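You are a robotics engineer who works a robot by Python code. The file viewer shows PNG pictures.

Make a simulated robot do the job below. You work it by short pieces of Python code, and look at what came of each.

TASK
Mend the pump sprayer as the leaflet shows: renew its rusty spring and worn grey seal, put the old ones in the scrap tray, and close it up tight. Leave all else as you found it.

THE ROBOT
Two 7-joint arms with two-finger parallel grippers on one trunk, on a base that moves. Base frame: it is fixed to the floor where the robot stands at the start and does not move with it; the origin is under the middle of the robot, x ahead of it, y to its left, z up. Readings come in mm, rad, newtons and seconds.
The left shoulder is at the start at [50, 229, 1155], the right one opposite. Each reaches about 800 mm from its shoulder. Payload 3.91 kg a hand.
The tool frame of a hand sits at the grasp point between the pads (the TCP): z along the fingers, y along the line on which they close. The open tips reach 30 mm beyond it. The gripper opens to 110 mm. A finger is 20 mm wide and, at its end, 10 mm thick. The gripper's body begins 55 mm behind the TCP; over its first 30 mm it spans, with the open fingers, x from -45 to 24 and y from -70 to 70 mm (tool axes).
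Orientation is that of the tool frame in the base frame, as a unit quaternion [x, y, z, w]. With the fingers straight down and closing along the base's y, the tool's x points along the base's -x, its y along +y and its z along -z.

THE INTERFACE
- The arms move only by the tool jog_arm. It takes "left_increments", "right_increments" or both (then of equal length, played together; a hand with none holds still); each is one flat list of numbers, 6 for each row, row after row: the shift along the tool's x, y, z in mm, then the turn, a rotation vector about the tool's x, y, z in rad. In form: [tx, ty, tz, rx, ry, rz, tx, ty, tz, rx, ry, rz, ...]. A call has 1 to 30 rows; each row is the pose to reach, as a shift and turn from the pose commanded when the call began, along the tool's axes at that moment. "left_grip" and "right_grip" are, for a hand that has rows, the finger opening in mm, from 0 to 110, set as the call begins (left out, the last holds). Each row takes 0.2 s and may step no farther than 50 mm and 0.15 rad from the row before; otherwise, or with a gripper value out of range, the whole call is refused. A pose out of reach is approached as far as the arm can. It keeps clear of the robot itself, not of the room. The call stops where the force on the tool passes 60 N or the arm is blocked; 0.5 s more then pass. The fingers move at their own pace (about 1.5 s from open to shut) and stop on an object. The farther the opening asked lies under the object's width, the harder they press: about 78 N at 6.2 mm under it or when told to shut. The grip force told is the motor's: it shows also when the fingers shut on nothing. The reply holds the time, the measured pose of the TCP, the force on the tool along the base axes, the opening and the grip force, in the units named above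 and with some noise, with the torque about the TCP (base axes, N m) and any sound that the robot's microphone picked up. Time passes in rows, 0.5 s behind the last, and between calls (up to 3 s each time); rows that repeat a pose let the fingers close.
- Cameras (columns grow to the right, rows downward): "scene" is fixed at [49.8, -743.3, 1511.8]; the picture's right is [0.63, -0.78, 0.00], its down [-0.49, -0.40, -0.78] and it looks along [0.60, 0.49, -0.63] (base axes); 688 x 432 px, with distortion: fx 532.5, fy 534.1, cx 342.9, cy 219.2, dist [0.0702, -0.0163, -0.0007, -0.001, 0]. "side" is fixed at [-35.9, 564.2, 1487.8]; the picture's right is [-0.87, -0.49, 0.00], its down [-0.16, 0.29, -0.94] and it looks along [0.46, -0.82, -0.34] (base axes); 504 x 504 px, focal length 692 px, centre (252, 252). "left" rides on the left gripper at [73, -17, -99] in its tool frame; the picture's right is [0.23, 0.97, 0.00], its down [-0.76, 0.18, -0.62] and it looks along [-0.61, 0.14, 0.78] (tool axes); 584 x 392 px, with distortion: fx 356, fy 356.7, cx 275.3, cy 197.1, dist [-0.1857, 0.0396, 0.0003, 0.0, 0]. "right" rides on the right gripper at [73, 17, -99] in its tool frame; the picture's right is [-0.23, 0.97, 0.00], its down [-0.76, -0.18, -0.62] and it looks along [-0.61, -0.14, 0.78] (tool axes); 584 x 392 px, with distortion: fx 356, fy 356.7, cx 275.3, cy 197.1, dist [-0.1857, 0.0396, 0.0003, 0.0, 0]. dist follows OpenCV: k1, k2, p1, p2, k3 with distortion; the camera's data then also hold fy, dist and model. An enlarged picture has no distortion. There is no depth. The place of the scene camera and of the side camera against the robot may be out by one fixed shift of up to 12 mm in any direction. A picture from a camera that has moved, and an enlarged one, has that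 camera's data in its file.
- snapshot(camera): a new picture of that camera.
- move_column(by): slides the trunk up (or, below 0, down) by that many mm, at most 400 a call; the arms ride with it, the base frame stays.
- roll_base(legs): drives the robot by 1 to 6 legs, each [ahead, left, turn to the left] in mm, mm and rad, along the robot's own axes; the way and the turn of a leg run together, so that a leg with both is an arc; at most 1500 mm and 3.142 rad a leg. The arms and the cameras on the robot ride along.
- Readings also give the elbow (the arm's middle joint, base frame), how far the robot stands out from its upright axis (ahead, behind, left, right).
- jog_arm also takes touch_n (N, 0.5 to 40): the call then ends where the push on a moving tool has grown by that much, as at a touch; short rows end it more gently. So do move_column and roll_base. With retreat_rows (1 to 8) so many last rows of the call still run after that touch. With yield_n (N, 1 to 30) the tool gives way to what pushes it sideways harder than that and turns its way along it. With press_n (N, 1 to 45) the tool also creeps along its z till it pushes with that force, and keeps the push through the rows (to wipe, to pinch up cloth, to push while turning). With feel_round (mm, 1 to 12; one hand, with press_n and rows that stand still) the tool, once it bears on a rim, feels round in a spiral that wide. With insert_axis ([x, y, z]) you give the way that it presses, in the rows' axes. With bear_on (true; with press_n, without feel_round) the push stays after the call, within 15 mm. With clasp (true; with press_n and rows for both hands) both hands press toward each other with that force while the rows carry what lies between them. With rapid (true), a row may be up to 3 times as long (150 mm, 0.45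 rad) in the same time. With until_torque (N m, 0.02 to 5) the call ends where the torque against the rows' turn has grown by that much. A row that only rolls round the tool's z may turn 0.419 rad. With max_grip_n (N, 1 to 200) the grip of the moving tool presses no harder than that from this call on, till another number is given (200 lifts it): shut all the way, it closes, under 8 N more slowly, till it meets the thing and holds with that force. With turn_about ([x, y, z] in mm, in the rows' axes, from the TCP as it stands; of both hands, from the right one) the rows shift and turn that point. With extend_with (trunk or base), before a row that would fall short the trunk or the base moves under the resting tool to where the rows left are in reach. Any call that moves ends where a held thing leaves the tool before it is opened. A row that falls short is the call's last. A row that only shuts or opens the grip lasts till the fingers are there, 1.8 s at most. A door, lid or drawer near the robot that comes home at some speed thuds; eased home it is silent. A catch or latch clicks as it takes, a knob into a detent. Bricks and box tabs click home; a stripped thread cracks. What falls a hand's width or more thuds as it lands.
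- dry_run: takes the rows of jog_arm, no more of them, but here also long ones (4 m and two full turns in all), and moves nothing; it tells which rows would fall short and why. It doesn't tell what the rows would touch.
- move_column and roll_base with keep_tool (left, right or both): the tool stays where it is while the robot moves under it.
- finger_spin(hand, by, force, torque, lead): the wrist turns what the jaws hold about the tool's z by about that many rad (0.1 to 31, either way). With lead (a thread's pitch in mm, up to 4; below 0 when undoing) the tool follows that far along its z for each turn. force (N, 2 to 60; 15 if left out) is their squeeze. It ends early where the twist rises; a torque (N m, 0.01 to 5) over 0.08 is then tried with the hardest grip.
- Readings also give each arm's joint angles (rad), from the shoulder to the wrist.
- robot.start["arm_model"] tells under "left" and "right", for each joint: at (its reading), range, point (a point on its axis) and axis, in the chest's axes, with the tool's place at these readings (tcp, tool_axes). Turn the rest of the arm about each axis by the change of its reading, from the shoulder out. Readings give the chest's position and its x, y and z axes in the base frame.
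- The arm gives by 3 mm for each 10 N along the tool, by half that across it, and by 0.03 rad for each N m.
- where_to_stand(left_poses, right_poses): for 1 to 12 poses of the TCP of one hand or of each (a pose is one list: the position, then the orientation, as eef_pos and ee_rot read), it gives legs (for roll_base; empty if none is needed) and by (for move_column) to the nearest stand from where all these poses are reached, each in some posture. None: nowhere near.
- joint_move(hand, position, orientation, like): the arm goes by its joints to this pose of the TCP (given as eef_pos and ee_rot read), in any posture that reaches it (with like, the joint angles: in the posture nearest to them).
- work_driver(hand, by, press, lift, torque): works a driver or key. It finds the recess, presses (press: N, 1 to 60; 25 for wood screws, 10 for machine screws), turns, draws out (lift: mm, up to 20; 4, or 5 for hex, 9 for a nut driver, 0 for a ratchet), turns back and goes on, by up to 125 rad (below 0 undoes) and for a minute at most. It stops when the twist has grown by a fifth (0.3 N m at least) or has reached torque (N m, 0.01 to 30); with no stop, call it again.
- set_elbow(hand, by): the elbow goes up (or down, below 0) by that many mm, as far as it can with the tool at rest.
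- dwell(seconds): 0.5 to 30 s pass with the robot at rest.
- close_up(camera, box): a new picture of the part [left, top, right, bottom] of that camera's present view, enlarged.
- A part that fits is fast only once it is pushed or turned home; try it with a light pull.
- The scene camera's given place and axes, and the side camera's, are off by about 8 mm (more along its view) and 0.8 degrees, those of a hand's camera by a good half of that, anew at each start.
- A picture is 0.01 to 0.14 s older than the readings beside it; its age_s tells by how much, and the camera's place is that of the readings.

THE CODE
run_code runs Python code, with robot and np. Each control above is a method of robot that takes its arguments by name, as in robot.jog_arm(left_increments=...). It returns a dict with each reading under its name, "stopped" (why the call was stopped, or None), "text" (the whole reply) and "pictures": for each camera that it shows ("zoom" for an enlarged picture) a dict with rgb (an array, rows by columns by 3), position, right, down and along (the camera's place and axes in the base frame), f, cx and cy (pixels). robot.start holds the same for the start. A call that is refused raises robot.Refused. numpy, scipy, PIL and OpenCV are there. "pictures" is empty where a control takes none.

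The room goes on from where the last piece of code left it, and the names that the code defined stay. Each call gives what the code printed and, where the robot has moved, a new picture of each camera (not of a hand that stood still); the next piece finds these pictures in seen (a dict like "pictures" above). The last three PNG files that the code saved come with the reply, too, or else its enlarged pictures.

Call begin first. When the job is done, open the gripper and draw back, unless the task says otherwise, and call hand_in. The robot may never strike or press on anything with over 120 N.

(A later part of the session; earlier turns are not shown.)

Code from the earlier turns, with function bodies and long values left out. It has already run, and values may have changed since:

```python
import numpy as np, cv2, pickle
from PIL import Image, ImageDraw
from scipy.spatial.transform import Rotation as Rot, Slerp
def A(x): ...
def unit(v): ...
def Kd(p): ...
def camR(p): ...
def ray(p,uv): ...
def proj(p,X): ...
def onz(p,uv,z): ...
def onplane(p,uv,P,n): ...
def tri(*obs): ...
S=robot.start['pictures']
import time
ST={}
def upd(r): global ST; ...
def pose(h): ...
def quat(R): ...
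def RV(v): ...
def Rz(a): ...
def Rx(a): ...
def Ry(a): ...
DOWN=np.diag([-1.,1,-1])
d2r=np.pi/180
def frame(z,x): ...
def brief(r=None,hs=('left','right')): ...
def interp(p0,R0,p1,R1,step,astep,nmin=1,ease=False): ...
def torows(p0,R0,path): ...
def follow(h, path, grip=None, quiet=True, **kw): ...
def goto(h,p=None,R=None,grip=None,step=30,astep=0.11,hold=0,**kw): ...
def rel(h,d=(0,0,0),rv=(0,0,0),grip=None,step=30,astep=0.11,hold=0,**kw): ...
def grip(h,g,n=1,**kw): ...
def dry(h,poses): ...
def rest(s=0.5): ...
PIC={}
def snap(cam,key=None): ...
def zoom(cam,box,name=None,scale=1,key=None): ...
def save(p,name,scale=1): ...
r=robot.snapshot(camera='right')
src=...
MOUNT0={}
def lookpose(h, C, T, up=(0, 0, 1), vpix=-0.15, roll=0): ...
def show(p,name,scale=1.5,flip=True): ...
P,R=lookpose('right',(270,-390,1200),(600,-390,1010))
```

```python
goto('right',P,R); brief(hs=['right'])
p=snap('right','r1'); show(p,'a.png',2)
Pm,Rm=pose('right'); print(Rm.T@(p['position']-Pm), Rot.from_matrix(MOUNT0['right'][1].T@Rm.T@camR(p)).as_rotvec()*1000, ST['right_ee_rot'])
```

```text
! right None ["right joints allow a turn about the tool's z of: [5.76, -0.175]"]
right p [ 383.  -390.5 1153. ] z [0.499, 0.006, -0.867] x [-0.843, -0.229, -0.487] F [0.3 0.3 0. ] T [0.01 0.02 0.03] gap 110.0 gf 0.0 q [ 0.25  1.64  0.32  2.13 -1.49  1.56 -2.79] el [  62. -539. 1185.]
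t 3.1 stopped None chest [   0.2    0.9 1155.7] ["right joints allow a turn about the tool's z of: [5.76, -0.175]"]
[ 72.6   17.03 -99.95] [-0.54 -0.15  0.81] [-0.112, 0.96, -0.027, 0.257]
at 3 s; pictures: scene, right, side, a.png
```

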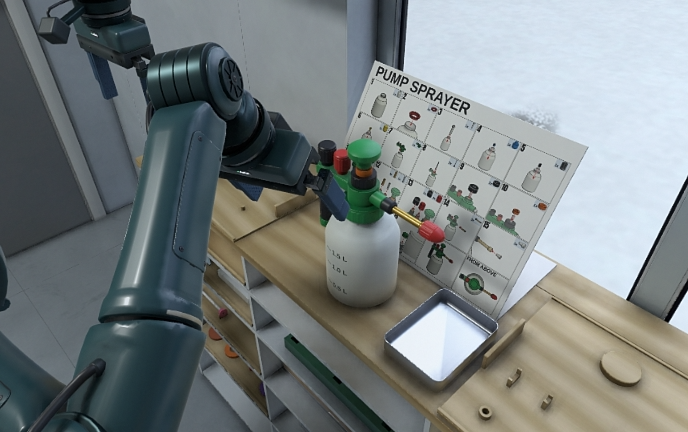

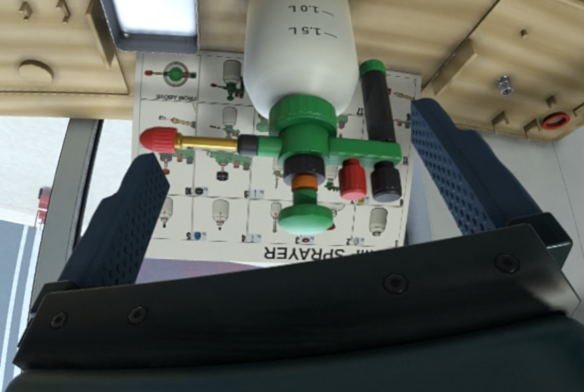

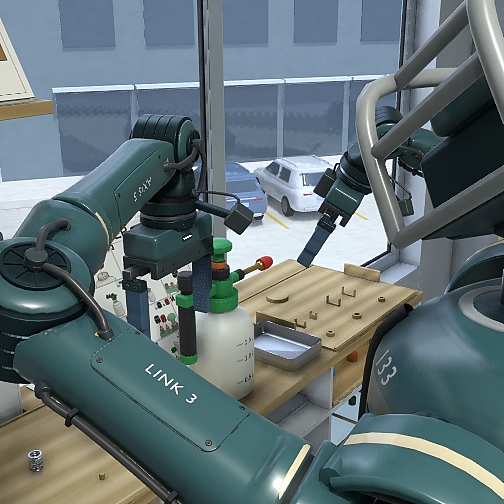

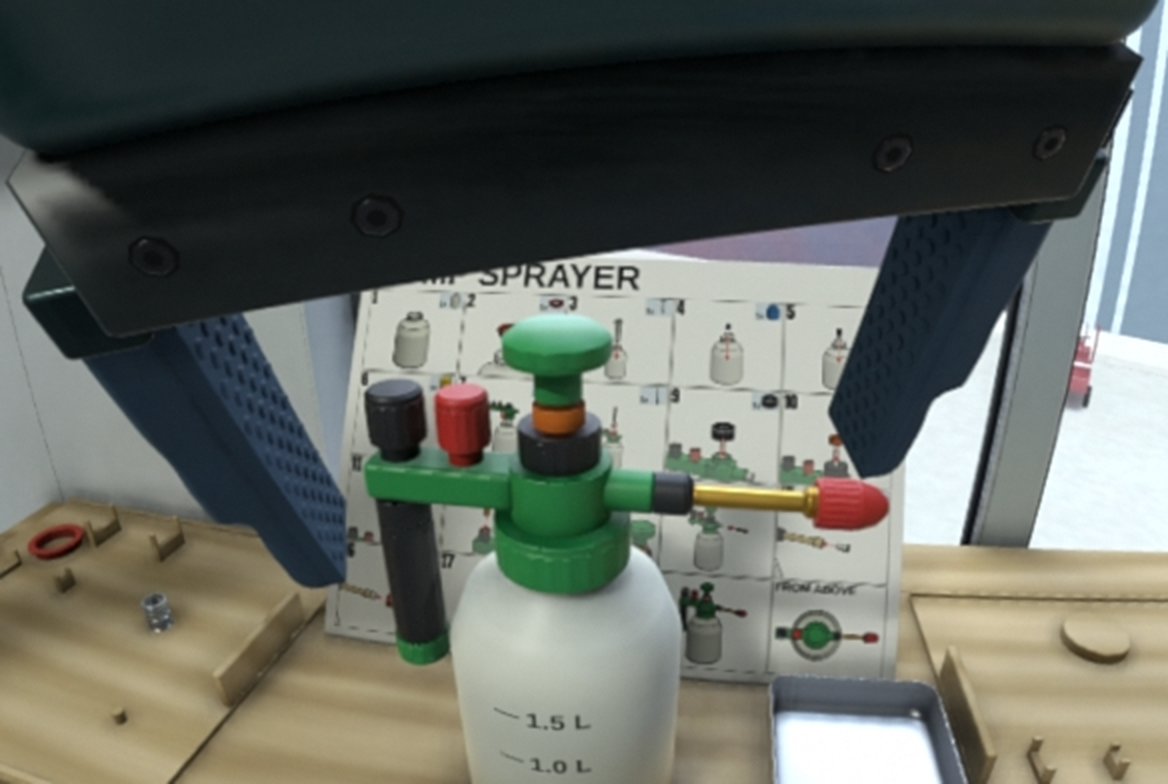

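```python
rest(); Pm,Rm=pose('right'); p=snap('right'); print(Pm,p['position'],Rm.T@(p['position']-Pm))
def view(h,key,C,T,box=(135,10,435,211),**kw):
    P,R=lookpose(h,C,T,**kw); goto(h,P,R); rest(0.5)
    snap(h,key); z=zoom(h,box,key=key+'z'); Pm,Rm=pose(h)
    print(key,Pm,Rm.T@(z['position']-Pm),A(ST[h+'_joint angles']))
    return z
zoom('right',(135,40,435,241),key='r1z')
for C in [(290,-520,1180),(330,-600,1230),(300,-450,1290)]:
    P,R=lookpose('right',C,(560,-380,1000)); print(P); dry('right',[(P,R)])
```

```text
[ 382.6 -390.5 1153.2] [ 268.  -390.9 1202.7] [  72.63   17.04 -100.09]
[ 389.9  -467.32 1131.18]
dry: right hand would fall short: row 1 (row 1: joint 7 at its end (1 is at the shoulder); short by 59.0 mm and 0.349 rad; another posture of the arm reaches the last pose; with extend_with the robot looks for a place from which the rows are in reach)
[ 407.51 -524.78 1171.08]
dry: right hand would fall short: row 1 (row 1: joint 7 at its end (1 is at the shoulder); short by 115.0 mm and 0.646 rad; another posture of the arm reaches the last pose; with extend_with the robot looks for a place from which the rows are in reach)
[ 390.96 -424.7  1211.11]
dry: right hand would fall short: row 1 (row 1: joint 7 at its end (1 is at the shoulder); short by 37.0 mm and 0.227 rad; another posture of the arm reaches the last pose; with extend_with the robot looks for a place from which the rows are in reach)
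at 4 s; pictures: scene, side, 027_zoom.png
```

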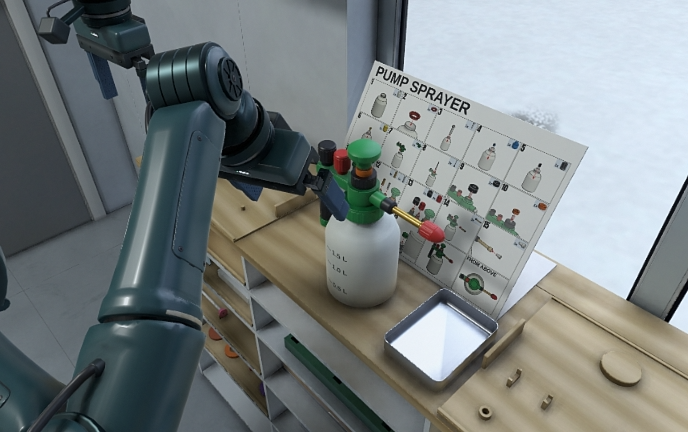

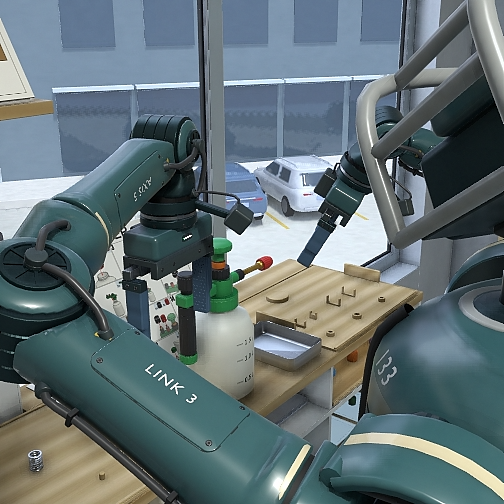

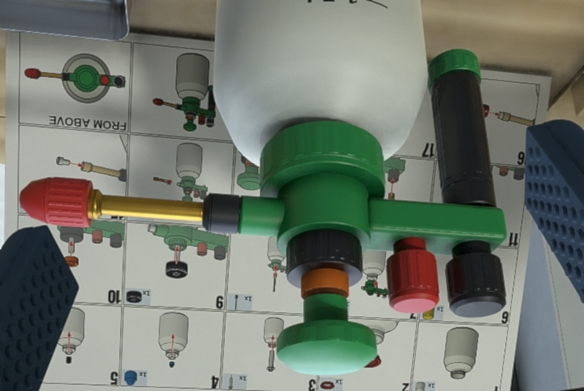

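```python
src=r'''
AM=robot.start['arm_model']
from scipy.optimize import least_squares
def chest():
    return A(ST['chest position']), A(ST['chest axes']).T
def fk(h,q,ch=None,full=False):
    m=AM[h]; R=np.eye(3); t=np.zeros(3); pts=[]; axs=[]
    for i in range(7):
        a=unit(m['axis'][i]); p=A(m['point'][i]); Ri=RV(a*(q[i]-m['at'][i]))
        pts.append(R@p+t); axs.append(R@a)
        t=t+R@(p-Ri@p); R=R@Ri
    P=R@A(m['tcp'])+t; Rt=R@A(m['tool_axes']).T
    c,Rc=ch or chest()
    if full: return Rc@P+c,Rc@Rt,[Rc@x+c for x in pts],[Rc@a for a in axs]
    return Rc@P+c,Rc@Rt
def ik(h,P,R,q0=None,ch=None,w=0.02,iters=60):
    q=A(ST[h+'_joint angles'] if q0 is None else q0).copy(); lo,hi=A(AM[h]['range']).T; lo=lo+.03; hi=hi-.03
    for it in range(iters):
        p,Rt,pts,axs=fk(h,q,ch,True)
        e=np.r_[(A(P)-p)/300,Rot.from_matrix(R@Rt.T).as_rotvec()]
        if np.linalg.norm(e)<1e-4: break
        J=np.array([np.r_[np.cross(a,p-x)/300,a] for a,x in zip(axs,pts)]).T
        free=np.ones(7,bool)
        for k in range(3):
            Jf=J*free; dq=Jf.T@np.linalg.solve(Jf@Jf.T+w*w*np.eye(6),e)
            bad=((q<=lo+1e-6)&(dq<0))|((q>=hi-1e-6)&(dq>0))
            if not bad.any(): break
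            free&=~bad
        m=np.abs(dq).max()
        if m>0.3: dq*=0.3/m
        q=np.clip(q+dq,lo,hi)
    p,Rt,pts,axs=fk(h,q,ch,True)
    return q,np.linalg.norm(A(P)-p),np.linalg.norm(Rot.from_matrix(R@Rt.T).as_rotvec()),pts
def margin(h,q):
    lo,hi=A(AM[h]['range']).T; return np.minimum(q-lo,hi-q)
def iks(h,P,R,ch=None,n=25,seed=0):
    rg=np.random.default_rng(seed); lo,hi=A(AM[h]['range']).T; out=[]
    for i in range(n):
        q,e,ea,pts=ik(h,P,R,lo+(hi-lo)*rg.random(7),ch)
        if e<0.5 and ea<0.005: out.append((margin(h,q).min(),q,pts[3],pts[5]))
    out.sort(key=lambda x:-x[0]); return out
def extra(r): return [l for l in r['text'].split('\n') if not l.startswith(('left_','right_','t:','trunk travel','robot x','stands out','chest','right joints allow','left joints allow'))]
'''
open('h4.py','w').write(src); exec(src)
for h in('left','right'):
    P,R=fk(h,ST[h+'_joint angles']); print(P-pose(h)[0],Rot.from_matrix(R@pose(h)[1].T).as_rotvec()*1000)
view('right','r2',(290,-540,1190),(560,-380,990),roll=0.6)
view('right','r3',(330,-620,1260),(560,-400,980),roll=1.1)
show(PIC['r2'],'a.png',1.5); show(PIC['r3'],'b.png',1.5)
```

```text
[0.92 1.6  0.79] [ 0.36 -1.24  1.44]
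[0.67 1.85 1.54] [-1.37 -1.31  0.5 ]
  ! right None ['right hand out of reach, approached as far as the arm can: row 3 (row 3: joint 7 at its end (1 is at the shoulder); short by 8.0 mm and 0.035 rad)', "right joints allow a turn about the tool's z of: [5.934, 0.0]"]
r2 [ 386.6 -431.6 1146. ] [ 72.08  14.88 -98.13] [ 0.56  1.22  0.26  1.9  -1.57  1.96 -3.01]
  ! right None ['right hand out of reach, approached as far as the arm can: row 1 (row 1: joint 7 at its end (1 is at the shoulder); short by 19.0 mm and 0.087 rad)', "right joints allow a turn about the tool's z of: [5.934, 0.0]"]
r3 [ 386.7 -433.2 1147.5] [ 73.05  15.77 -98.49] [ 0.56  1.23  0.26  1.89 -1.57  1.96 -3.01]
at 6 s; pictures: scene, right, side, a.png, b.png
```

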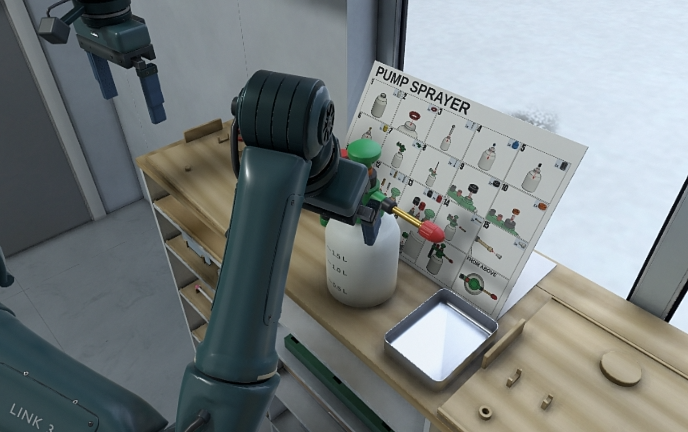

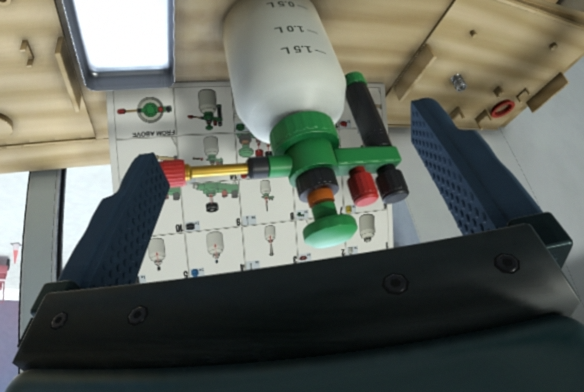

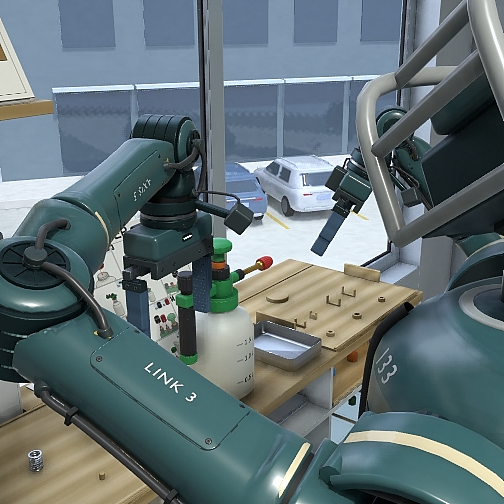

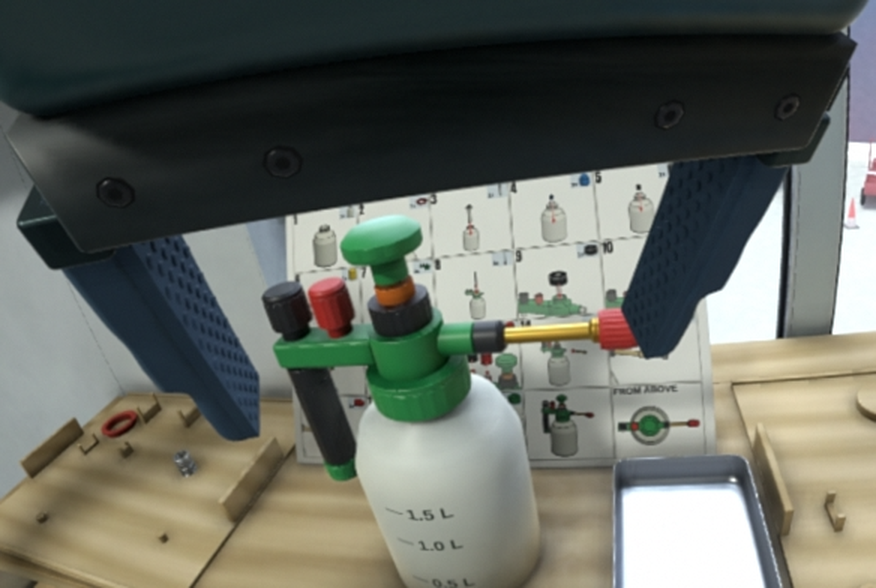

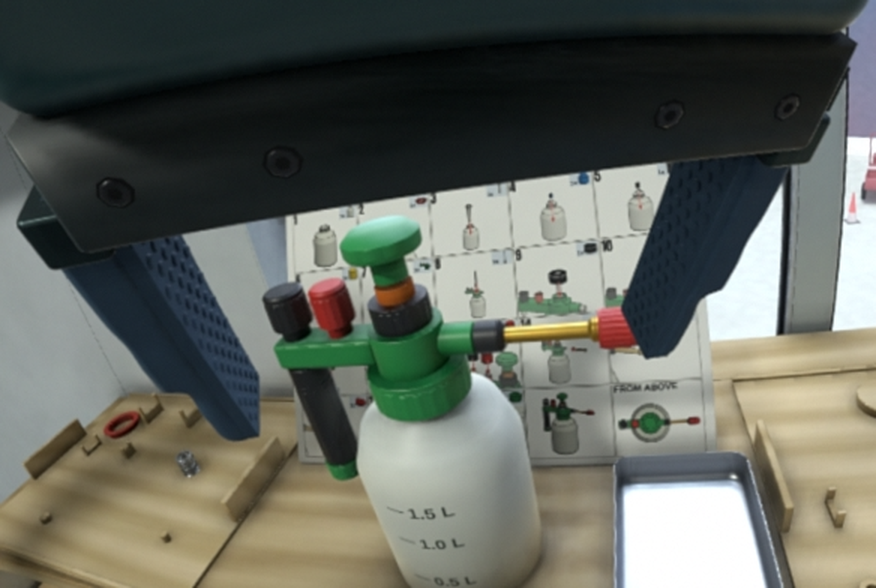

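```python
src=r'''
def follow(h,path,grip=None,**kw):
    p0,R0=pose(h); r=None
    for i in range(0,len(path),30):
        ch=path[i:i+30]
        a={h+'_increments':torows(p0,R0,ch)}
        if grip is not None and i==0: a[h+'_grip']=grip
        r=upd(robot.jog_arm(**a,**kw)); ex=extra(r)
        if r['stopped'] or ex: print('  !',h,r['stopped'],ex)
        if r['stopped'] or any('out of reach' in l for l in ex): break
        p0,R0=A(ch[-1][0]),ch[-1][1]
    return r
def simpath(h,poses,q=None,start=None,ch=None,verbose=True):
    q=A(ST[h+'_joint angles'] if q is None else q); p0,R0=start or fk(h,q,ch); ok=True
    for P,R in poses:
        worst=0;mm=9
        for p,r in interp(p0,R0,A(P),R,30,0.12):
            q,e,ea,pts=ik(h,p,r,q,ch); worst=max(worst,e,ea*300); mm=min(mm,margin(h,q).min())
        if verbose: print('  sim',A(P).round(),'err %.1f marg %.2f'%(worst,mm),q,'el',pts[3].round(),'wr',pts[5].round())
        ok&=worst<1; p0,R0=A(P),R
    return ok,q
'''
open('h5.py','w').write(src); exec(src)
V=[((290,-540,1190),(560,-380,990),-0.7),((340,-640,1260),(560,-400,980),-1.3),((400,-450,1400),(580,-380,980),-1.2),((330,-280,1300),(580,-400,980),-0.3),((300,-250,1180),(580,-400,980),0)]
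simpath('right',[lookpose('right',C,T,roll=ro) for C,T,ro in V])
```

```text
sim [ 378. -475. 1134.] err 92.8 marg 0.03 [ 0.16  2.54 -0.75  2.05 -2.83 -0.32 -2.51] el [  24. -416. 1403.] wr [ 257. -502. 1233.]
  sim [ 393. -560. 1183.] err 69.8 marg 0.03 [ 0.03  2.54 -0.68  1.54 -2.83 -0.78 -2.97] el [  58. -415. 1405.] wr [ 293. -586. 1328.]
  sim [ 446. -416. 1291.] err 199.6 marg 0.03 [ 0.09  2.54 -0.51  1.97 -2.83 -0.09 -2.97] el [  44. -413. 1407.] wr [ 306. -470. 1270.]
  sim [ 414. -315. 1217.] err 203.1 marg 0.03 [-0.69  2.21  1.22  1.75 -1.26  1.92 -2.44] el [ 182. -466. 1307.] wr [ 391. -272. 1401.]
  sim [ 399. -302. 1128.] err 0.0 marg 0.17 [-0.73  1.99  1.15  2.22 -1.58  1.63 -1.9 ] el [ 150. -505. 1258.] wr [ 320. -260. 1296.]
at 6 s; pictures: none, as the robot has not moved
```

```python
S=robot.start['pictures']; r1=PIC['r1']; r2=PIC['r3']
sift=cv2.SIFT_create(contrastThreshold=0.02)
print('knob',tri((S['scene'],(366,146)),(r1,(305.5,224)),(r2,(330,237))))
print('nozzle tip',tri((S['scene'],(442.6,237.3)),(r1,(139.5,139))))
print('spring',tri((S['left'],(237,203)),(r1,(505.5,86)),(r2,(458,82))))
print('peg',tri((S['left'],(230,135)),(r1,(524,34))))
print('seal',tri((S['left'],(332,261)),(r1,(556,121.5)),(r2,(503,108.5))))
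print('disc',tri((S['scene'],(622,366)),(r1,(36,73))))
print('1.5L',tri((S['right'],(330,195)),(r1,(309,31)),(r2,(299,50))))
for z in (835,):
    print('edge',[onz(S['right'],uv,z) for uv in[(300,125),(180,132),(480,116),(20,149)]])
    print('edgeL',[onz(S['left'],uv,z) for uv in[(190,62),(460,170),(360,292)]])
    print('leaflet base',[onz(r1,uv,z) for uv in[(421,75),(136,52)]])
print('leaf TR',tri((S['scene'],(587.5,146.5)),(PIC['r1'],(133,258))))
print('leaf TL',tri((S['scene'],(375,60.5)),(PIC['r1'],(403,262))))
```

```text
knob (array([ 578.86, -359.18, 1109.31]), [4.6, 3.9, 1.5])
nozzle tip (array([ 545.02, -511.68, 1042.12]), [5.8, 5.8])
spring (array([662.86, -35.72, 865.38]), [3.6, 1.8, 2.7])
peg (array([563.9 , -62.65, 858.54]), [1.3, 1.3])
seal (array([753.01, 137.45, 862.21]), [3.7, 1.1, 2.6])
disc (array([ 661.79, -758.66,  849.77]), [10.2, 10.2])
1.5L (array([ 492.36, -361.65,  957.6 ]), [2.5, 2.0, 2.0])
edge [array([ 452.51, -385.57,  835.  ]), array([ 422.53, -558.11,  835.  ]), array([ 491.52, -117.95,  835.  ]), array([ 378.81, -836.26,  835.  ])]
edgeL [array([ 490.36, -126.54,  835.  ]), array([554.72, 277.79, 835.  ]), array([863.63, 237.28, 835.  ])]
leaflet base [array([ 685.45, -161.2 ,  835.  ]), array([ 636.53, -586.93,  835.  ])]
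leaf TR (array([ 783.17, -599.95, 1101.84]), [4.9, 4.9])
leaf TL (array([ 869.45, -163.2 , 1090.35]), [3.4, 3.4])
at 6 s; pictures: none, as the robot has not moved
```

```python
z=zoom('right',(200,0,420,148),'a.png',2,key='r3b')
z2=zoom('scene',(300,190,480,320),'b.png',1.6,key='sb')
print(z['f'],z['cx'],z['cy'],z['rgb'].shape, z['position'], z['along'], PIC['r3']['along'])
```

```text
830.4 200.0 506.4 (391, 584, 3) [ 277.6 -454.8 1201.5] [ 0.89  0.16 -0.42] [ 0.89  0.16 -0.42]
at 6 s; pictures: a.png, b.png
```

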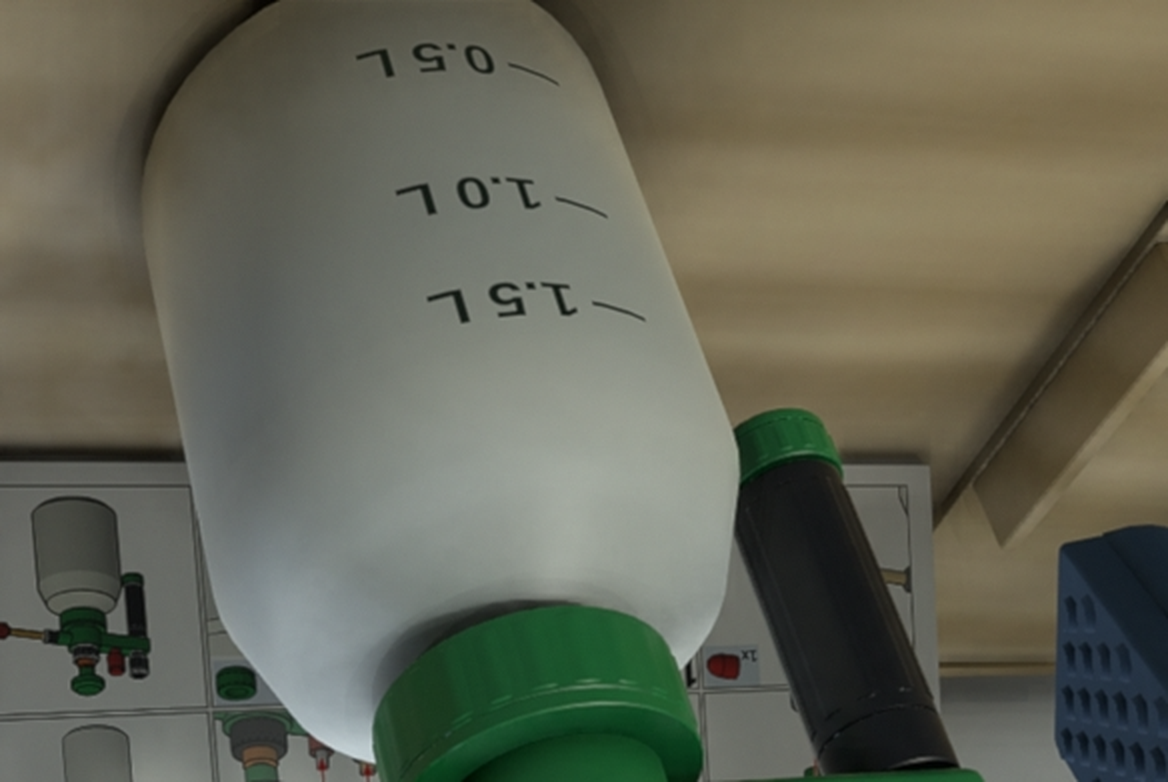

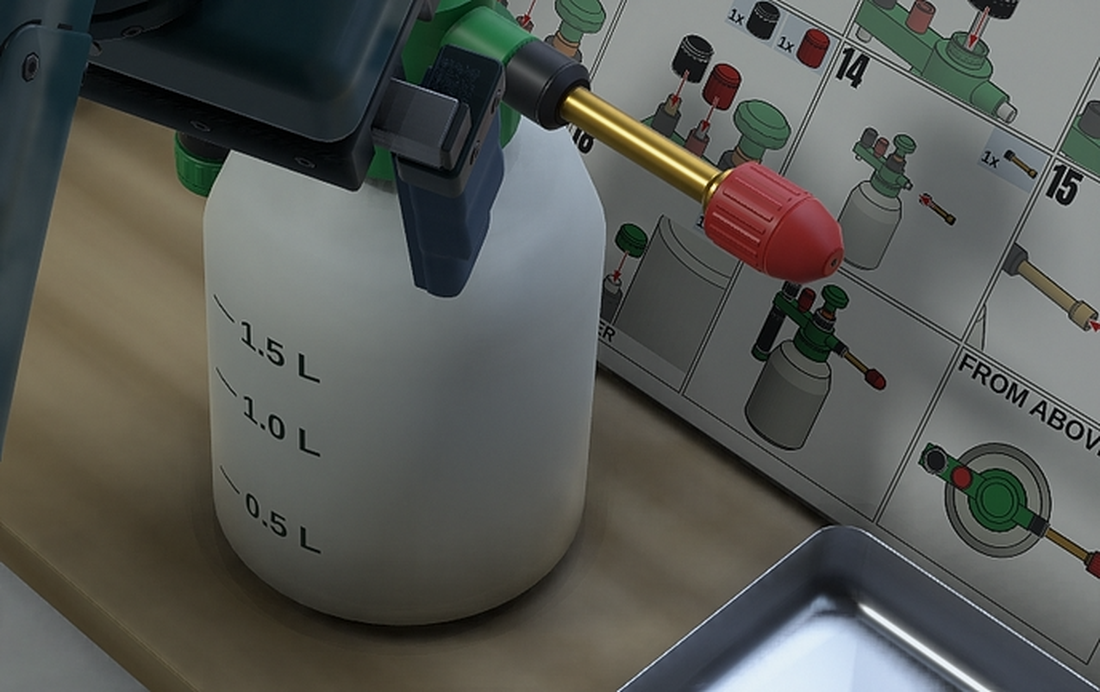

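```python
def cylfit(obs,c0=(565,-365),r0=55):
    L=[]
    for p,uv in obs:
        o,d=ray(p,uv); d2=unit(d[:2]); L.append((o[:2],A([-d2[1],d2[0]])))
    f=lambda x:[abs((x[:2]-o)@n)-x[2] for o,n in L]
    s=least_squares(f,[*c0,r0]); return s.x,A(s.fun)
def ang(p,uv):
    o,d=ray(p,uv); return np.degrees(np.arctan2(d[1],d[0]))
z=PIC['r3b']; sb=PIC['sb']
o1=[(z,(150/2,260/2)),(z,(188/2,480/2)),(z,(622/2,140/2)),(z,(720/2,390/2))]
o2=[(sb,(205/1.6,260/1.6)),(sb,(212/1.6,470/1.6)),(sb,(603/1.6,260/1.6)),(sb,(587/1.6,480/1.6))]
o3=[(S['right'],(289.5,185)),(S['right'],(375,208))]
print([ang(*o) for o in o1+o2+o3])
print(cylfit(o1+o2)); print(cylfit(o1+o3)); print(cylfit(o1+o2+o3))
```

```text
[np.float64(7.074641779819961), np.float64(6.684918421263378), np.float64(30.08091261128984), np.float64(29.97224111377764), np.float64(41.488822290574035), np.float64(41.45509967723111), np.float64(30.92837073279438), np.float64(30.827044239918465), np.float64(-9.354721820420526), np.float64(10.538341675464448)]
(array([ 580.86, -354.21,   62.44]), array([ 0.04,  2.17,  2.51,  1.92, -2.09, -2.48, -1.62, -0.46]))
(array([ 552.52, -363.05,   58.1 ]), array([-0.91,  1.02,  0.31, -0.23, -0.11, -0.07]))
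(array([ 570.87, -360.11,   60.85]), array([-3.  , -0.94,  4.2 ,  3.63, -2.7 , -3.08,  0.04,  1.18,  3.02, -2.36]))
at 6 s; pictures: none, as the robot has not moved
```

```python
R1=DOWN@Rz(0.3); R2=DOWN@Rz(1.7); R3=DOWN@Rz(np.pi)
path=[((340,-430,1210),R1),((350,-430,1210),R2),((380,-430,1210),R3)]
ok,q=simpath('right',path)
if ok:
    for P,R in path: goto('right',P,R)
    rest(); brief(hs=['right']); p=snap('right','base'); print(ST['stands out'])
```

```text
sim [ 340. -430. 1210.] err 7.6 marg 0.03 [ 2.94  1.22 -2.43  1.71 -1.12  1.98 -2.45] el [  88. -515. 1271.] wr [ 346. -428. 1398.]
  sim [ 350. -430. 1210.] err 6.9 marg 0.03 [ 2.94  1.2  -2.44  1.68 -1.12  1.97 -1.07] el [  89. -513. 1275.] wr [ 350. -430. 1400.]
  sim [ 380. -430. 1210.] err 0.0 marg 0.03 [ 2.9   1.08 -2.54  1.58 -1.07  1.86  0.3 ] el [ 103. -496. 1305.] wr [ 380. -430. 1400.]
at 6 s; pictures: none, as the robot has not moved
```

```python
src=r'''
def dry(h,poses,verbose=True):
    p0,R0=pose(h); path=[]; a,b=p0,R0
    for P,R in poses:
        path+=interp(a,b,A(P),R,1000,0.7); a,b=A(P),R
    r=robot.dry_run(**{h+'_increments':torows(p0,R0,path[:30])})
    ok='every row is in reach' in r['text']
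    if verbose or not ok: print('dry:',r['text'])
    return ok
def go(h,poses,**kw):
    if not dry(h,poses,False): raise RuntimeError('not in reach')
    for P,R in poses:
        r=goto(h,P,R,**kw)
        if r['stopped'] or any('out of reach' in l for l in extra(r)): raise RuntimeError('stopped')
    return r
'''
open('h6.py','w').write(src); exec(src)
path=[((340,-400,1180),R1),((350,-400,1180),R2),((380,-400,1180),R3)]
go('right',path)
rest(); brief(hs=['right']); p=snap('right','base'); print(ST['stands out'])
```

```text
dry: right hand would fall short: row 7 (row 7: joint 7 at its end (1 is at the shoulder); short by 5.0 mm and 2.793 rad; another posture of the arm reaches the last pose; with extend_with the robot looks for a place from which the rows are in reach)
Traceback (most recent call last):
  File "code17", line 20, in <module>
    go('right',path)
    ~~^^^^^^^^^^^^^^
RuntimeError: not in reach
at 6 s; pictures: scene, side
```

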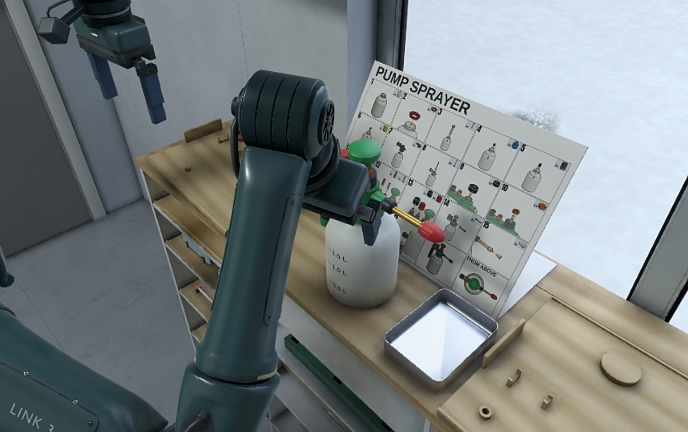

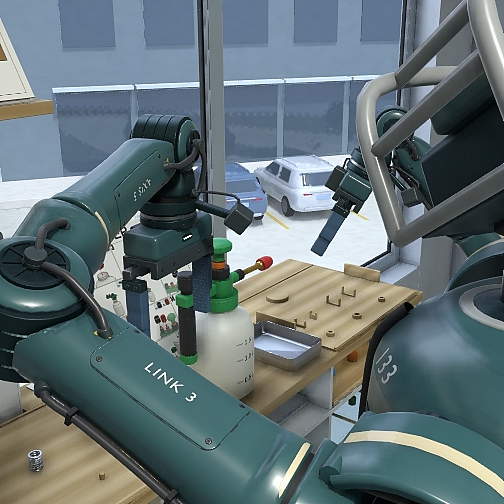

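```python
src=r'''
def torows(p0,R0,path):
    out=[]; prev=np.zeros(3)
    for p,R in path:
        v=Rot.from_matrix(R0.T@R).as_rotvec(); n=np.linalg.norm(v)
        if n>1e-6:
            c=[v*(n+2*np.pi*k)/n for k in(-2,-1,0,1)]
            v=min(c,key=lambda x:np.linalg.norm(x-prev))
        prev=v
        out+=list(R0.T@(A(p)-p0))+list(v)
    return [float(x) for x in out]
'''
open('h7.py','w').write(src); exec(src)
go('right',path)
rest(); brief(hs=['right']); p=snap('right','base'); print(ST['stands out'])
```

```text
right p [ 379.6 -397.9 1180.6] z [0.0, 0.004, -1.0] x [1.0, -0.002, -0.0] F [-0.3 -0.4  0.1] T [-0.01 -0.02  0.  ] gap 110.0 gf 0.0 q [ 2.63  1.2  -2.18  1.72 -1.16  1.91  0.48] el [ 123. -511. 1263.]
t 15.0 stopped None chest [   0.3    0.3 1155.1] []
[481.0, 295.0, 301.0, 578.0]
at 15 s; pictures: scene, right, side
```

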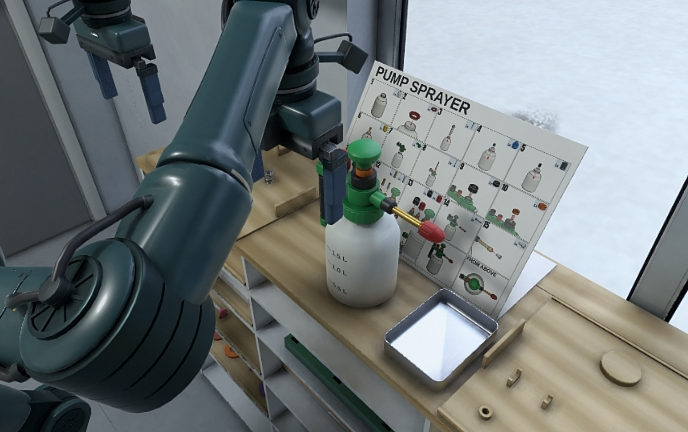

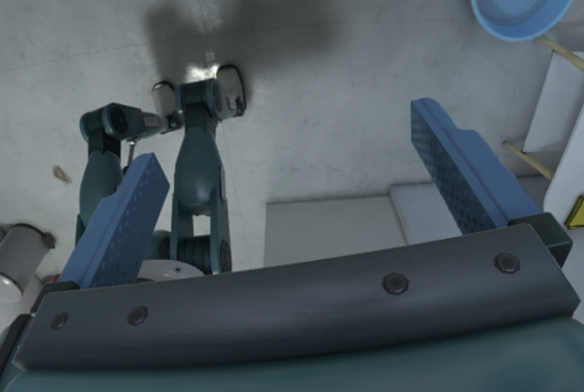

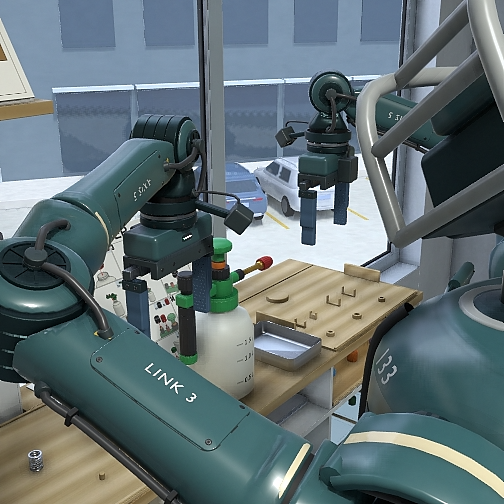

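```python
p=PIC['base']
for n,uv,z in [('toeR',(228,66),0),('toeL',(162,82),0),('heelR',(235,115),0),('kneeR',(205,80),450),('kneeL',(100,108),450),('basin',(472,10),80),('basin2',(520,42),80),('bin',(50,240),0),('wall',(265,203),0),('wall2',(390,195),0),('stick',(505,146),0),('stick2',(540,38),0),('pelvis',(175,262),850)]:
    print(n,onz(p,uv,z))
print(onz(S['right'],(100,45),80),onz(S['right'],(65,75),80),onz(S['right'],(25,95),50))
```

```text
toeR [  92.33 -150.81    0.  ]
toeL [ 98.4  111.14   0.  ]
heelR [-103.29 -118.77    0.  ]
kneeR [ 200.16 -179.71  450.  ]
kneeL [204.41 116.94 450.  ]
basin [  142.92 -1008.96    80.  ]
basin2 [    7.8  -1200.21    80.  ]
bin [-551.35 1124.25    0.  ]
wall [-564.09 -123.21    0.  ]
wall2 [-650.72 -702.45    0.  ]
stick [ -490.76 -1244.86     0.  ]
stick2 [  -16.59 -1338.78     0.  ]
pelvis [  12.08 -119.53  850.  ]
[  363.86 -1026.77    80.  ] [  421.32 -1213.09    80.  ] [  443.84 -1452.74    50.  ]
at 15 s; pictures: none, as the robot has not moved
```

```python
B=A([557,-362.]); th=-9*d2r; U=A([np.cos(th),np.sin(th),0]); Vv=A([-np.sin(th),np.cos(th),0]); Z=A([0,0,1.])
def hd(a): return A([np.cos(a),np.sin(a),0])
def headpose(a,tilt=25*d2r,ztip=1035,B=B,flip=False):
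    l=hd(a); z=-(l*np.sin(tilt)+Z*np.cos(tilt)); R=frame(z,-l if flip else l)
    return A([*B,ztip])-30*z,R
def holdpose(a,pitch=10*d2r,z=905,back=54,B=B):
    zz=hd(a)*np.cos(pitch)-Z*np.sin(pitch); R=frame(zz,Z)
    return A([*B,z])-zz*back,R
def bestm(h,P,R,ch,n=8):
    s=iks(h,P,R,ch,n); return s[0] if s else None
for bx,by,bz in [(100,-250,1155),(130,-250,1155),(100,-250,1230),(130,-250,1230),(110,-320,1200)]:
    ch=(A([bx,by,bz]),Rz(th)); out=[]
    for a in range(-99,200,45):
        s=bestm('right',*headpose(a*d2r),ch); out.append(None if s is None else round(s[0],2))
    o2=[]
    for a in (-9,-30,-50):
        s=bestm('left',*holdpose(a*d2r),ch); o2.append(None if s is None else round(s[0],2))
    print(bx,by,bz,[str(x) for x in out],[str(x) for x in o2])
```

```text
100 -250 1155 ['None', 'None', 'None', '0.2', '0.03', '0.03', '0.25'] ['0.04', '0.04', '0.07']
130 -250 1155 ['0.03', 'None', 'None', '0.03', '0.03', '0.04', '0.22'] ['0.03', '0.03', '0.08']
100 -250 1230 ['None', 'None', '0.03', '0.28', '0.03', '0.04', '0.3'] ['0.03', '0.04', '0.22']
130 -250 1230 ['None', 'None', 'None', '0.27', '0.04', '0.06', '0.26'] ['0.03', '0.03', '0.24']
110 -320 1200 ['None', 'None', '0.33', '0.03', '0.03', '0.03', '0.25'] ['0.03', '0.04', '0.4']
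at 15 s; pictures: none, as the robot has not moved
```

```python
go('left',[((370,120,1170),Rz(0.8)@DOWN),((370,160,1160),Rz(2.0)@DOWN),((370,180,1150),Rz(np.pi)@DOWN)])
go('right',[((350,-400,1190),R3)])
r=upd(robot.roll_base(legs=[[0,-262,0]])); print(r['stopped'],r['robot x, y, heading'],extra(r))
r=upd(robot.roll_base(legs=[[0,0,-0.157]])); print(r['stopped'],r['robot x, y, heading'],extra(r))
r=upd(robot.roll_base(legs=[[105,0,0]])); print(r['stopped'],r['robot x, y, heading'],extra(r))
rest(); brief(); print(ST['chest axes'],ST['robot x, y, heading'])
```

```text
None [3.3, -257.0, 0.013] []
None [5.8, -259.6, -0.146] []
None [102.6, -275.3, -0.151] []
left p [ 496.9 -151.4 1150.1] z [-0.002, 0.0, -1.0] x [0.988, -0.152, -0.002] F [-0.1  0.2 -0.3] T [ 0.01 -0.04 -0.04] gap 110.0 gf 0.1 q [ 2.37  0.8  -1.9   1.97 -0.98  1.61  1.08] el [ 384.  129. 1316.]
right p [ 392.2 -721.9 1188. ] z [-0.004, -0.002, -1.0] x [0.989, -0.15, -0.004] F [ 0.5  0.7 -0.5] T [-0.01  0.    0.02] gap 110.0 gf 0.1 q [ 2.69  1.26 -2.15  1.8  -1.15  2.    0.53] el [ 135. -803. 1246.]
t 29.5 stopped None chest [ 105.9 -273.9 1155. ] []
[[0.989, -0.1477, 0.0], [0.1477, 0.989, 0.0], [0.0, 0.0, 1.0]] [103.1, -275.3, -0.151]
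at 30 s; pictures: scene, right, left, side
```

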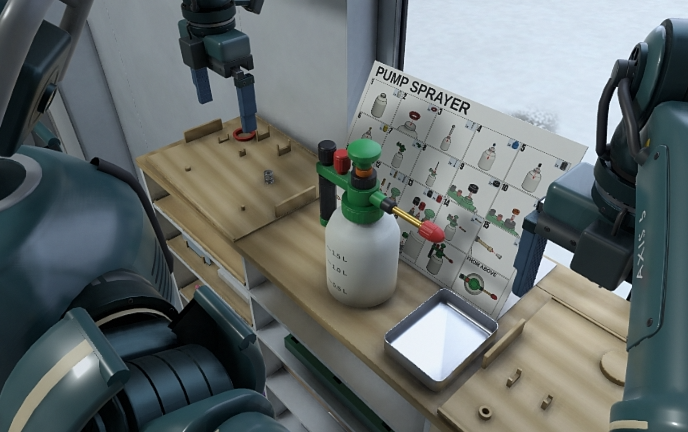

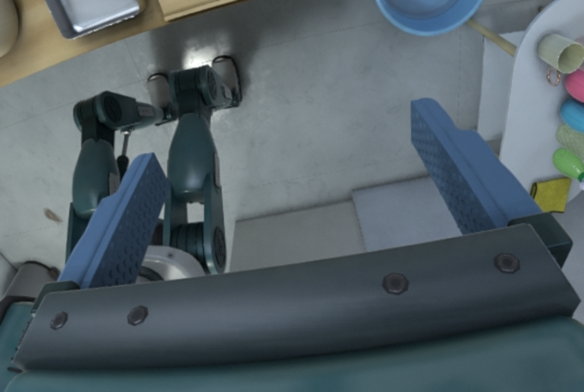

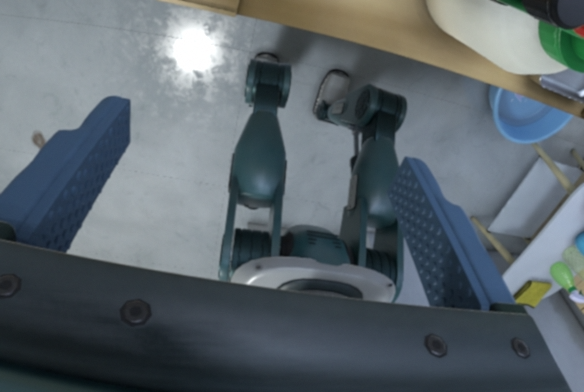

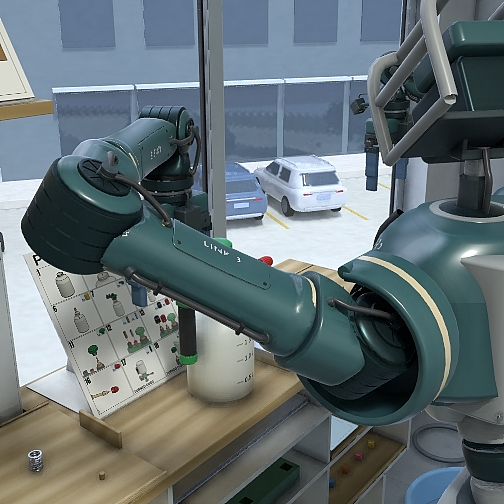

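```python
src=r'''
Z=A([0,0,1.])
def hd(a): return A([np.cos(a),np.sin(a),0])
W=dict(B=A([557,-362.]),th=-9*d2r,zt=850,head=-99*d2r,edge=-105)
def boxpts(x,y,z,s=10):
    g=[np.linspace(a,b,max(2,int(abs(b-a)/s)+1)) for a,b in(x,y,z)]
    P=np.array(np.meshgrid(*g,indexing='ij')).reshape(3,-1).T
    m=np.zeros(len(P),bool)
    for i,(a,b) in enumerate((x,y,z)): m|=(P[:,i]==a)|(P[:,i]==b)
    return P[m]
def handpts(h,g):
    sy=17 if h=='right' else -17
    d={'fing':np.r_[boxpts((-10,10),(g/2,g/2+10),(0,30),5),boxpts((-10,10),(-g/2-10,-g/2),(0,30),5),boxpts((-11,11),(g/2,g/2+17),(-55,0),6),boxpts((-11,11),(-g/2-17,-g/2),(-55,0),6)],
       'body':np.r_[boxpts((-45,24),(-70,70),(-85,-55)),boxpts((-45,35),(-70,70),(-125,-85))],
       'cam':boxpts((58,105),(sy-22,sy+22),(-135,-80)),
       'wrist':np.array([[48*np.cos(a),48*np.sin(a),z] for a in np.arange(0,6.28,.4) for z in range(-240,-120,15)])}
    return d
def sd_cyl(P,c,r,z0,z1):
    dr=np.linalg.norm(P[:,:2]-c[:2],axis=1)-r; dz=np.maximum(z0-P[:,2],P[:,2]-z1)
    return np.minimum(np.maximum(dr,dz),0)+np.hypot(np.maximum(dr,0),np.maximum(dz,0))
def sd_seg(P,a,b,r):
    a=A(a);b=A(b); t=np.clip((P-a)@(b-a)/((b-a)@(b-a)),0,1); return np.linalg.norm(P-a-t[:,None]*(b-a),axis=1)-r
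def sd_box(Q,lo,hi):
    d=np.maximum(A(lo)-Q,Q-A(hi)); return np.minimum(d.max(1),0)+np.linalg.norm(np.maximum(d,0),axis=1)
def obst(P):
    B=W['B']; B3=A([*B,0]); Q=(P-B3)@Rz(W['th']); zt=W['zt']; o={}
    o['table']=sd_box(Q,(W['edge'],-720,0),(400,720,zt+4))
    o['fence']=np.minimum(sd_box(Q,(-15,225,0),(105,245,zt+32)),sd_box(Q,(-15,-255,0),(105,-235,zt+32)))
    o['tray']=sd_box(Q,(-85,-230,0),(70,-115,zt+28))
    o['wall']=345-Q[:,0]
    a=np.arctan2(175,250); L=(Q-A([92,0,zt]))@Ry(a)
    o['leaf']=sd_box(L,(0,-225,0),(100,225,310))
    o['bottle']=np.minimum(sd_cyl(P,B,60,0,975),sd_cyl(P,B,50,0,1005))
    o['neck']=sd_cyl(P,B,33,0,1035)
    if W['head'] is not None:
        l=hd(W['head'])
        o['knob']=sd_cyl(P,B,25,1000,1116)
        o['lance']=sd_seg(P,B3+Z*1042,B3+Z*1042+l*142,14)
        o['handle']=np.minimum(sd_cyl(P,B3-l*85,15,930,1090),np.minimum(sd_cyl(P,B3-l*52,14,1030,1088),sd_seg(P,B3+Z*1045,B3+Z*1045-l*90,14)))
    return o
def clear(h,P,R,g=110,q=None):
    out=[]; parts={k:A(P)+v@R.T for k,v in handpts(h,g).items()}
    for k,v in parts.items():
        for n,d in obst(v).items(): out.append((float(d.min()),k,n))
    if q is not None:
        pts=fk(h,q,None,True)[2]
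        for k,a,b,r in(('fore',pts[3],pts[5],55),('upper',pts[1],pts[3],65)):
            v=a+(b-a)*np.linspace(0,1,12)[:,None]
            for n,d in obst(v).items(): out.append((float(d.min())-r,k,n))
    return sorted(out)
def chk(h,poses,g=None,verbose=True):
    g=ST[h+'_finger_gap'] if g is None else g
    q=A(ST[h+'_joint angles']); p0,R0=pose(h); mn=1e9
    for P,R in poses:
        w=(1e9,); err=0
        for p,r in interp(p0,R0,A(P),R,20,0.12):
            q,e,ea,_=ik(h,p,r,q); err=max(err,e,ea*300); w=min(w,clear(h,p,r,g,q)[0])
        if verbose: print('  chk',A(P).round(),'clear %.0f %s/%s'%w,'ikerr %.0f'%err,q)
        mn=min(mn,w[0]); p0,R0=A(P),R
    return mn
def go(h,poses,minclear=15,**kw):
    c=chk(h,poses,kw.get('grip'),verbose=False)
    if c<minclear: chk(h,poses,kw.get('grip')); raise RuntimeError('too close')
    if not dry(h,poses,False): raise RuntimeError('not in reach')
    for P,R in poses:
        r=goto(h,P,R,**kw)
        if r['stopped'] or any('out of reach' in l for l in extra(r)): raise RuntimeError('stopped')
    return r
def look(h,C,T,roll=0,vpix=-0.2): return lookpose(h,C,T,up=(0,0,-1),vpix=vpix,roll=roll)
'''
open('h8.py','w').write(src); exec(src)
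VL=[((470,-130,1260),(640,-300,950),0),((440,-80,1180),(640,-340,960),0.3),((500,0,1200),(640,-330,950),-0.3),((420,-200,1330),(640,-360,950),0),((560,-150,1330),(640,-330,930),0.5)]
chk('left',[look('left',*v) for v in VL])
VR=[((400,-640,1270),(640,-400,950),0),((400,-600,1170),(640,-380,960),-0.3),((500,-700,1200),(640,-400,950),0.3),((400,-480,1330),(640,-380,950),0),((520,-560,1330),(640,-400,930),-0.5)]
chk('right',[look('right',*v) for v in VR])
```

```text
chk [ 510. -170. 1151.] clear 86 fing/handle ikerr 16 [ 2.84  1.25 -2.53  2.48 -1.86  0.54  0.59]
  chk [ 499. -146. 1095.] clear 94 fing/handle ikerr 21 [ 2.44  1.75 -2.54  2.48 -1.18  0.21 -1.04]
  chk [ 528.  -82. 1114.] clear 121 fing/handle ikerr 0 [ 2.44  1.89 -2.35  2.33 -0.92  0.51 -0.75]
  chk [ 462. -231. 1219.] clear 118 fing/handle ikerr 29 [ 2.94  0.84 -2.15  2.48 -1.69  0.78  1.13]
  chk [ 584. -179. 1213.] clear 108 fing/handle ikerr 4 [ 2.33  1.03 -1.98  1.78 -0.62  1.01 -1.19]
  chk [ 452. -589. 1171.] clear 133 fing/lance ikerr 0 [ 2.7   1.8  -2.31  2.25 -0.98  0.8  -0.71]
  chk [ 472. -544. 1087.] clear 64 fing/lance ikerr 0 [ 2.39  1.65 -2.54  2.26 -0.26  0.38 -1.96]
  chk [ 530. -621. 1110.] clear 58 fing/lance ikerr 0 [ 2.37  1.39 -2.5   1.8  -0.01  0.79 -1.59]
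  chk [ 447. -461. 1218.] clear 76 fing/lance ikerr 3 [ 2.94  1.06 -2.26  2.48 -1.64  0.75  0.81]
  chk [ 551. -537. 1213.] clear 113 fing/lance ikerr 0 [ 2.29  1.01 -1.99  1.62 -0.53  1.13 -1.39]
at 30 s; pictures: none, as the robot has not moved
```

```python
src=r'''
def pathok(h,q,p0,R0,P,R,g=110,minclear=40,minmarg=0.06):
    for p,r in interp(p0,R0,A(P),R,40,0.2):
        q,e,ea,pts=ik(h,p,r,q,iters=25)
        if e>1 or ea>0.005 or margin(h,q).min()<minmarg: return None
        c,Rc=chest(); w=Rc.T@(pts[5]-c); t=Rc.T@(p-c)
        if w[0]<230 and abs(w[1])<260: return None
        if t[0]<260 and abs(t[1])<280: return None
        if clear(h,p,r,g,q)[0][0]<minclear: return None
    return q
def planviews(h,n,az,seed=0,ylim=None,T0=(620,-350,930),tries=25):
    rg=np.random.default_rng(seed); q=A(ST[h+'_joint angles']); p0,R0=pose(h); out=[]
    for k in range(n):
        best=None; got=0
        for it in range(400):
            T=A(T0)+rg.normal(size=3)*[20,40,20]; a=rg.uniform(*az)*d2r; el=rg.uniform(25,70)*d2r
            C=T+rg.uniform(300,430)*(hd(a)*np.cos(el)+Z*np.sin(el))
            P,R=look(h,C,T,roll=rg.uniform(-np.pi,np.pi))
            if R[2,2]>-0.45 or Rot.from_matrix(R0.T@R).magnitude()>1.5: continue
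            if ylim and not ylim[0]<P[1]<ylim[1]: continue
            q1,e,ea,_=ik(h,P,R,q,iters=25)
            if e>1 or margin(h,q1).min()<0.1: continue
            got+=1
            sc=min([Rot.from_matrix(r.T@R).magnitude()+np.linalg.norm(p-P)/300 for p,r in out]+[9])+rg.random()*0.01
            if best is None or sc>best[0]:
                q1=pathok(h,q,p0,R0,P,R)
                if q1 is not None: best=(sc,P,R,q1)
            if got>tries: break
        if best is None: break
        _,p0,R0,q=best; out.append((p0,R0)); print(p0.round(),R0[:,2],R0[:,0],q)
    return out
'''
open('h9.py','w').write(src); exec(src)
t0=time.time()
PL=planviews('left',8,(80,200),ylim=(-330,200)); print(time.time()-t0)
```

```text
[ 587.  -65. 1047.] [ 0.41 -0.74 -0.54] [0.9  0.42 0.1 ] [ 2.03  1.54 -2.05  2.07 -1.01  0.65  0.77]
[ 575. -178. 1123.] [ 0.36 -0.8  -0.48] [ 0.3  -0.39  0.87] [ 2.06  1.27 -1.91  2.16 -1.16  0.55 -0.15]
[ 452. -312. 1152.] [ 0.57 -0.34 -0.75] [-0.22 -0.94  0.26] [ 2.51  0.45 -1.83  2.31 -1.57  1.07  0.38]
[ 611. -246. 1176.] [-0.32 -0.56 -0.76] [-0.86 -0.16  0.48] [ 1.91  0.59 -1.59  1.26 -0.7   1.56 -1.9 ]
[ 492. -187. 1152.] [ 0.02 -0.49 -0.87] [-0.88  0.4  -0.24] [ 1.98  1.03 -1.47  2.08 -1.02  1.35 -2.35]
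[ 529. -173. 1064.] [ 0.01 -0.85 -0.52] [-1.    0.02 -0.06] [ 1.58  1.3  -1.55  2.09 -0.81  0.81 -2.56]
[ 497. -186. 1136.] [ 0.34 -0.72 -0.61] [-0.69 -0.63  0.36] [ 1.96  1.32 -1.58  2.39 -1.36  0.84 -0.94]
[ 616. -133. 1075.] [-0.09 -0.79 -0.61] [-0.77 -0.33  0.55] [ 1.68  1.09 -1.61  1.61 -0.7   1.19 -1.97]
4.6026294231414795
at 30 s; pictures: none, as the robot has not moved
```

```python
def cap(h,key,box=(120,5,440,220)):
    rest(0.6); p=snap(h,key); z=zoom(h,box,key=key+'z')
    for d in(p,z): d['q']=A(ST[h+'_joint angles']); d['ch']=chest()
    Pm,Rm=pose(h); Pf,Rf=fk(h,p['q'])
    print(key,'cam-in-tool',Rm.T@(p['position']-Pm),'cam-in-fk',Rf.T@(p['position']-Pf),'rot',Rot.from_matrix(MOUNT0[h][1].T@Rm.T@camR(p)).as_rotvec()*1000)
def mosaic(keys,name,nc=4,sc=0.62):
    ims=[cv2.resize(PIC[k]['rgb'],(int(584*sc),int(392*sc)),interpolation=cv2.INTER_AREA) for k in keys]
    while len(ims)%nc: ims.append(ims[0]*0)
    save(np.vstack([np.hstack(ims[i:i+nc]) for i in range(0,len(ims),nc)]),name)
for i,(P,R) in enumerate(PL):
    go('left',[(P,R)],minclear=30); cap('left','L%d'%i)
mosaic(['L%dz'%i for i in range(len(PL))],'a.png')
```

```text
L0 cam-in-tool [  73.08  -17.06 -100.01] cam-in-fk [  72.81  -16.93 -100.16] rot [2.08 2.58 0.55]
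L1 cam-in-tool [  74.98  -15.54 -100.52] cam-in-fk [ 73.5  -15.48 -99.51] rot [-0.72 -0.33 -1.81]
L2 cam-in-tool [ 74.07 -17.66 -97.82] cam-in-fk [ 74.03 -18.79 -99.57] rot [ 4.43  0.91 -0.46]
L3 cam-in-tool [ 74.3  -17.82 -99.36] cam-in-fk [ 74.15 -15.86 -99.62] rot [-1.66 -2.2   1.74]
L4 cam-in-tool [ 74.35 -16.37 -99.18] cam-in-fk [  74.42  -16.62 -100.21] rot [-0.11 -2.27  1.85]
L5 cam-in-tool [ 73.76 -16.79 -99.05] cam-in-fk [  74.38  -17.76 -100.37] rot [-0.61  0.43  1.32]
L6 cam-in-tool [ 74.31 -17.01 -98.86] cam-in-fk [  73.83  -17.96 -100.3 ] rot [ 3.69 -0.37 -0.91]
L7 cam-in-tool [ 73.59 -18.38 -99.36] cam-in-fk [  74.62  -18.1  -100.1 ] rot [ 0.65 -0.18 -0.56]
at 53 s; pictures: scene, left, side, a.png
```

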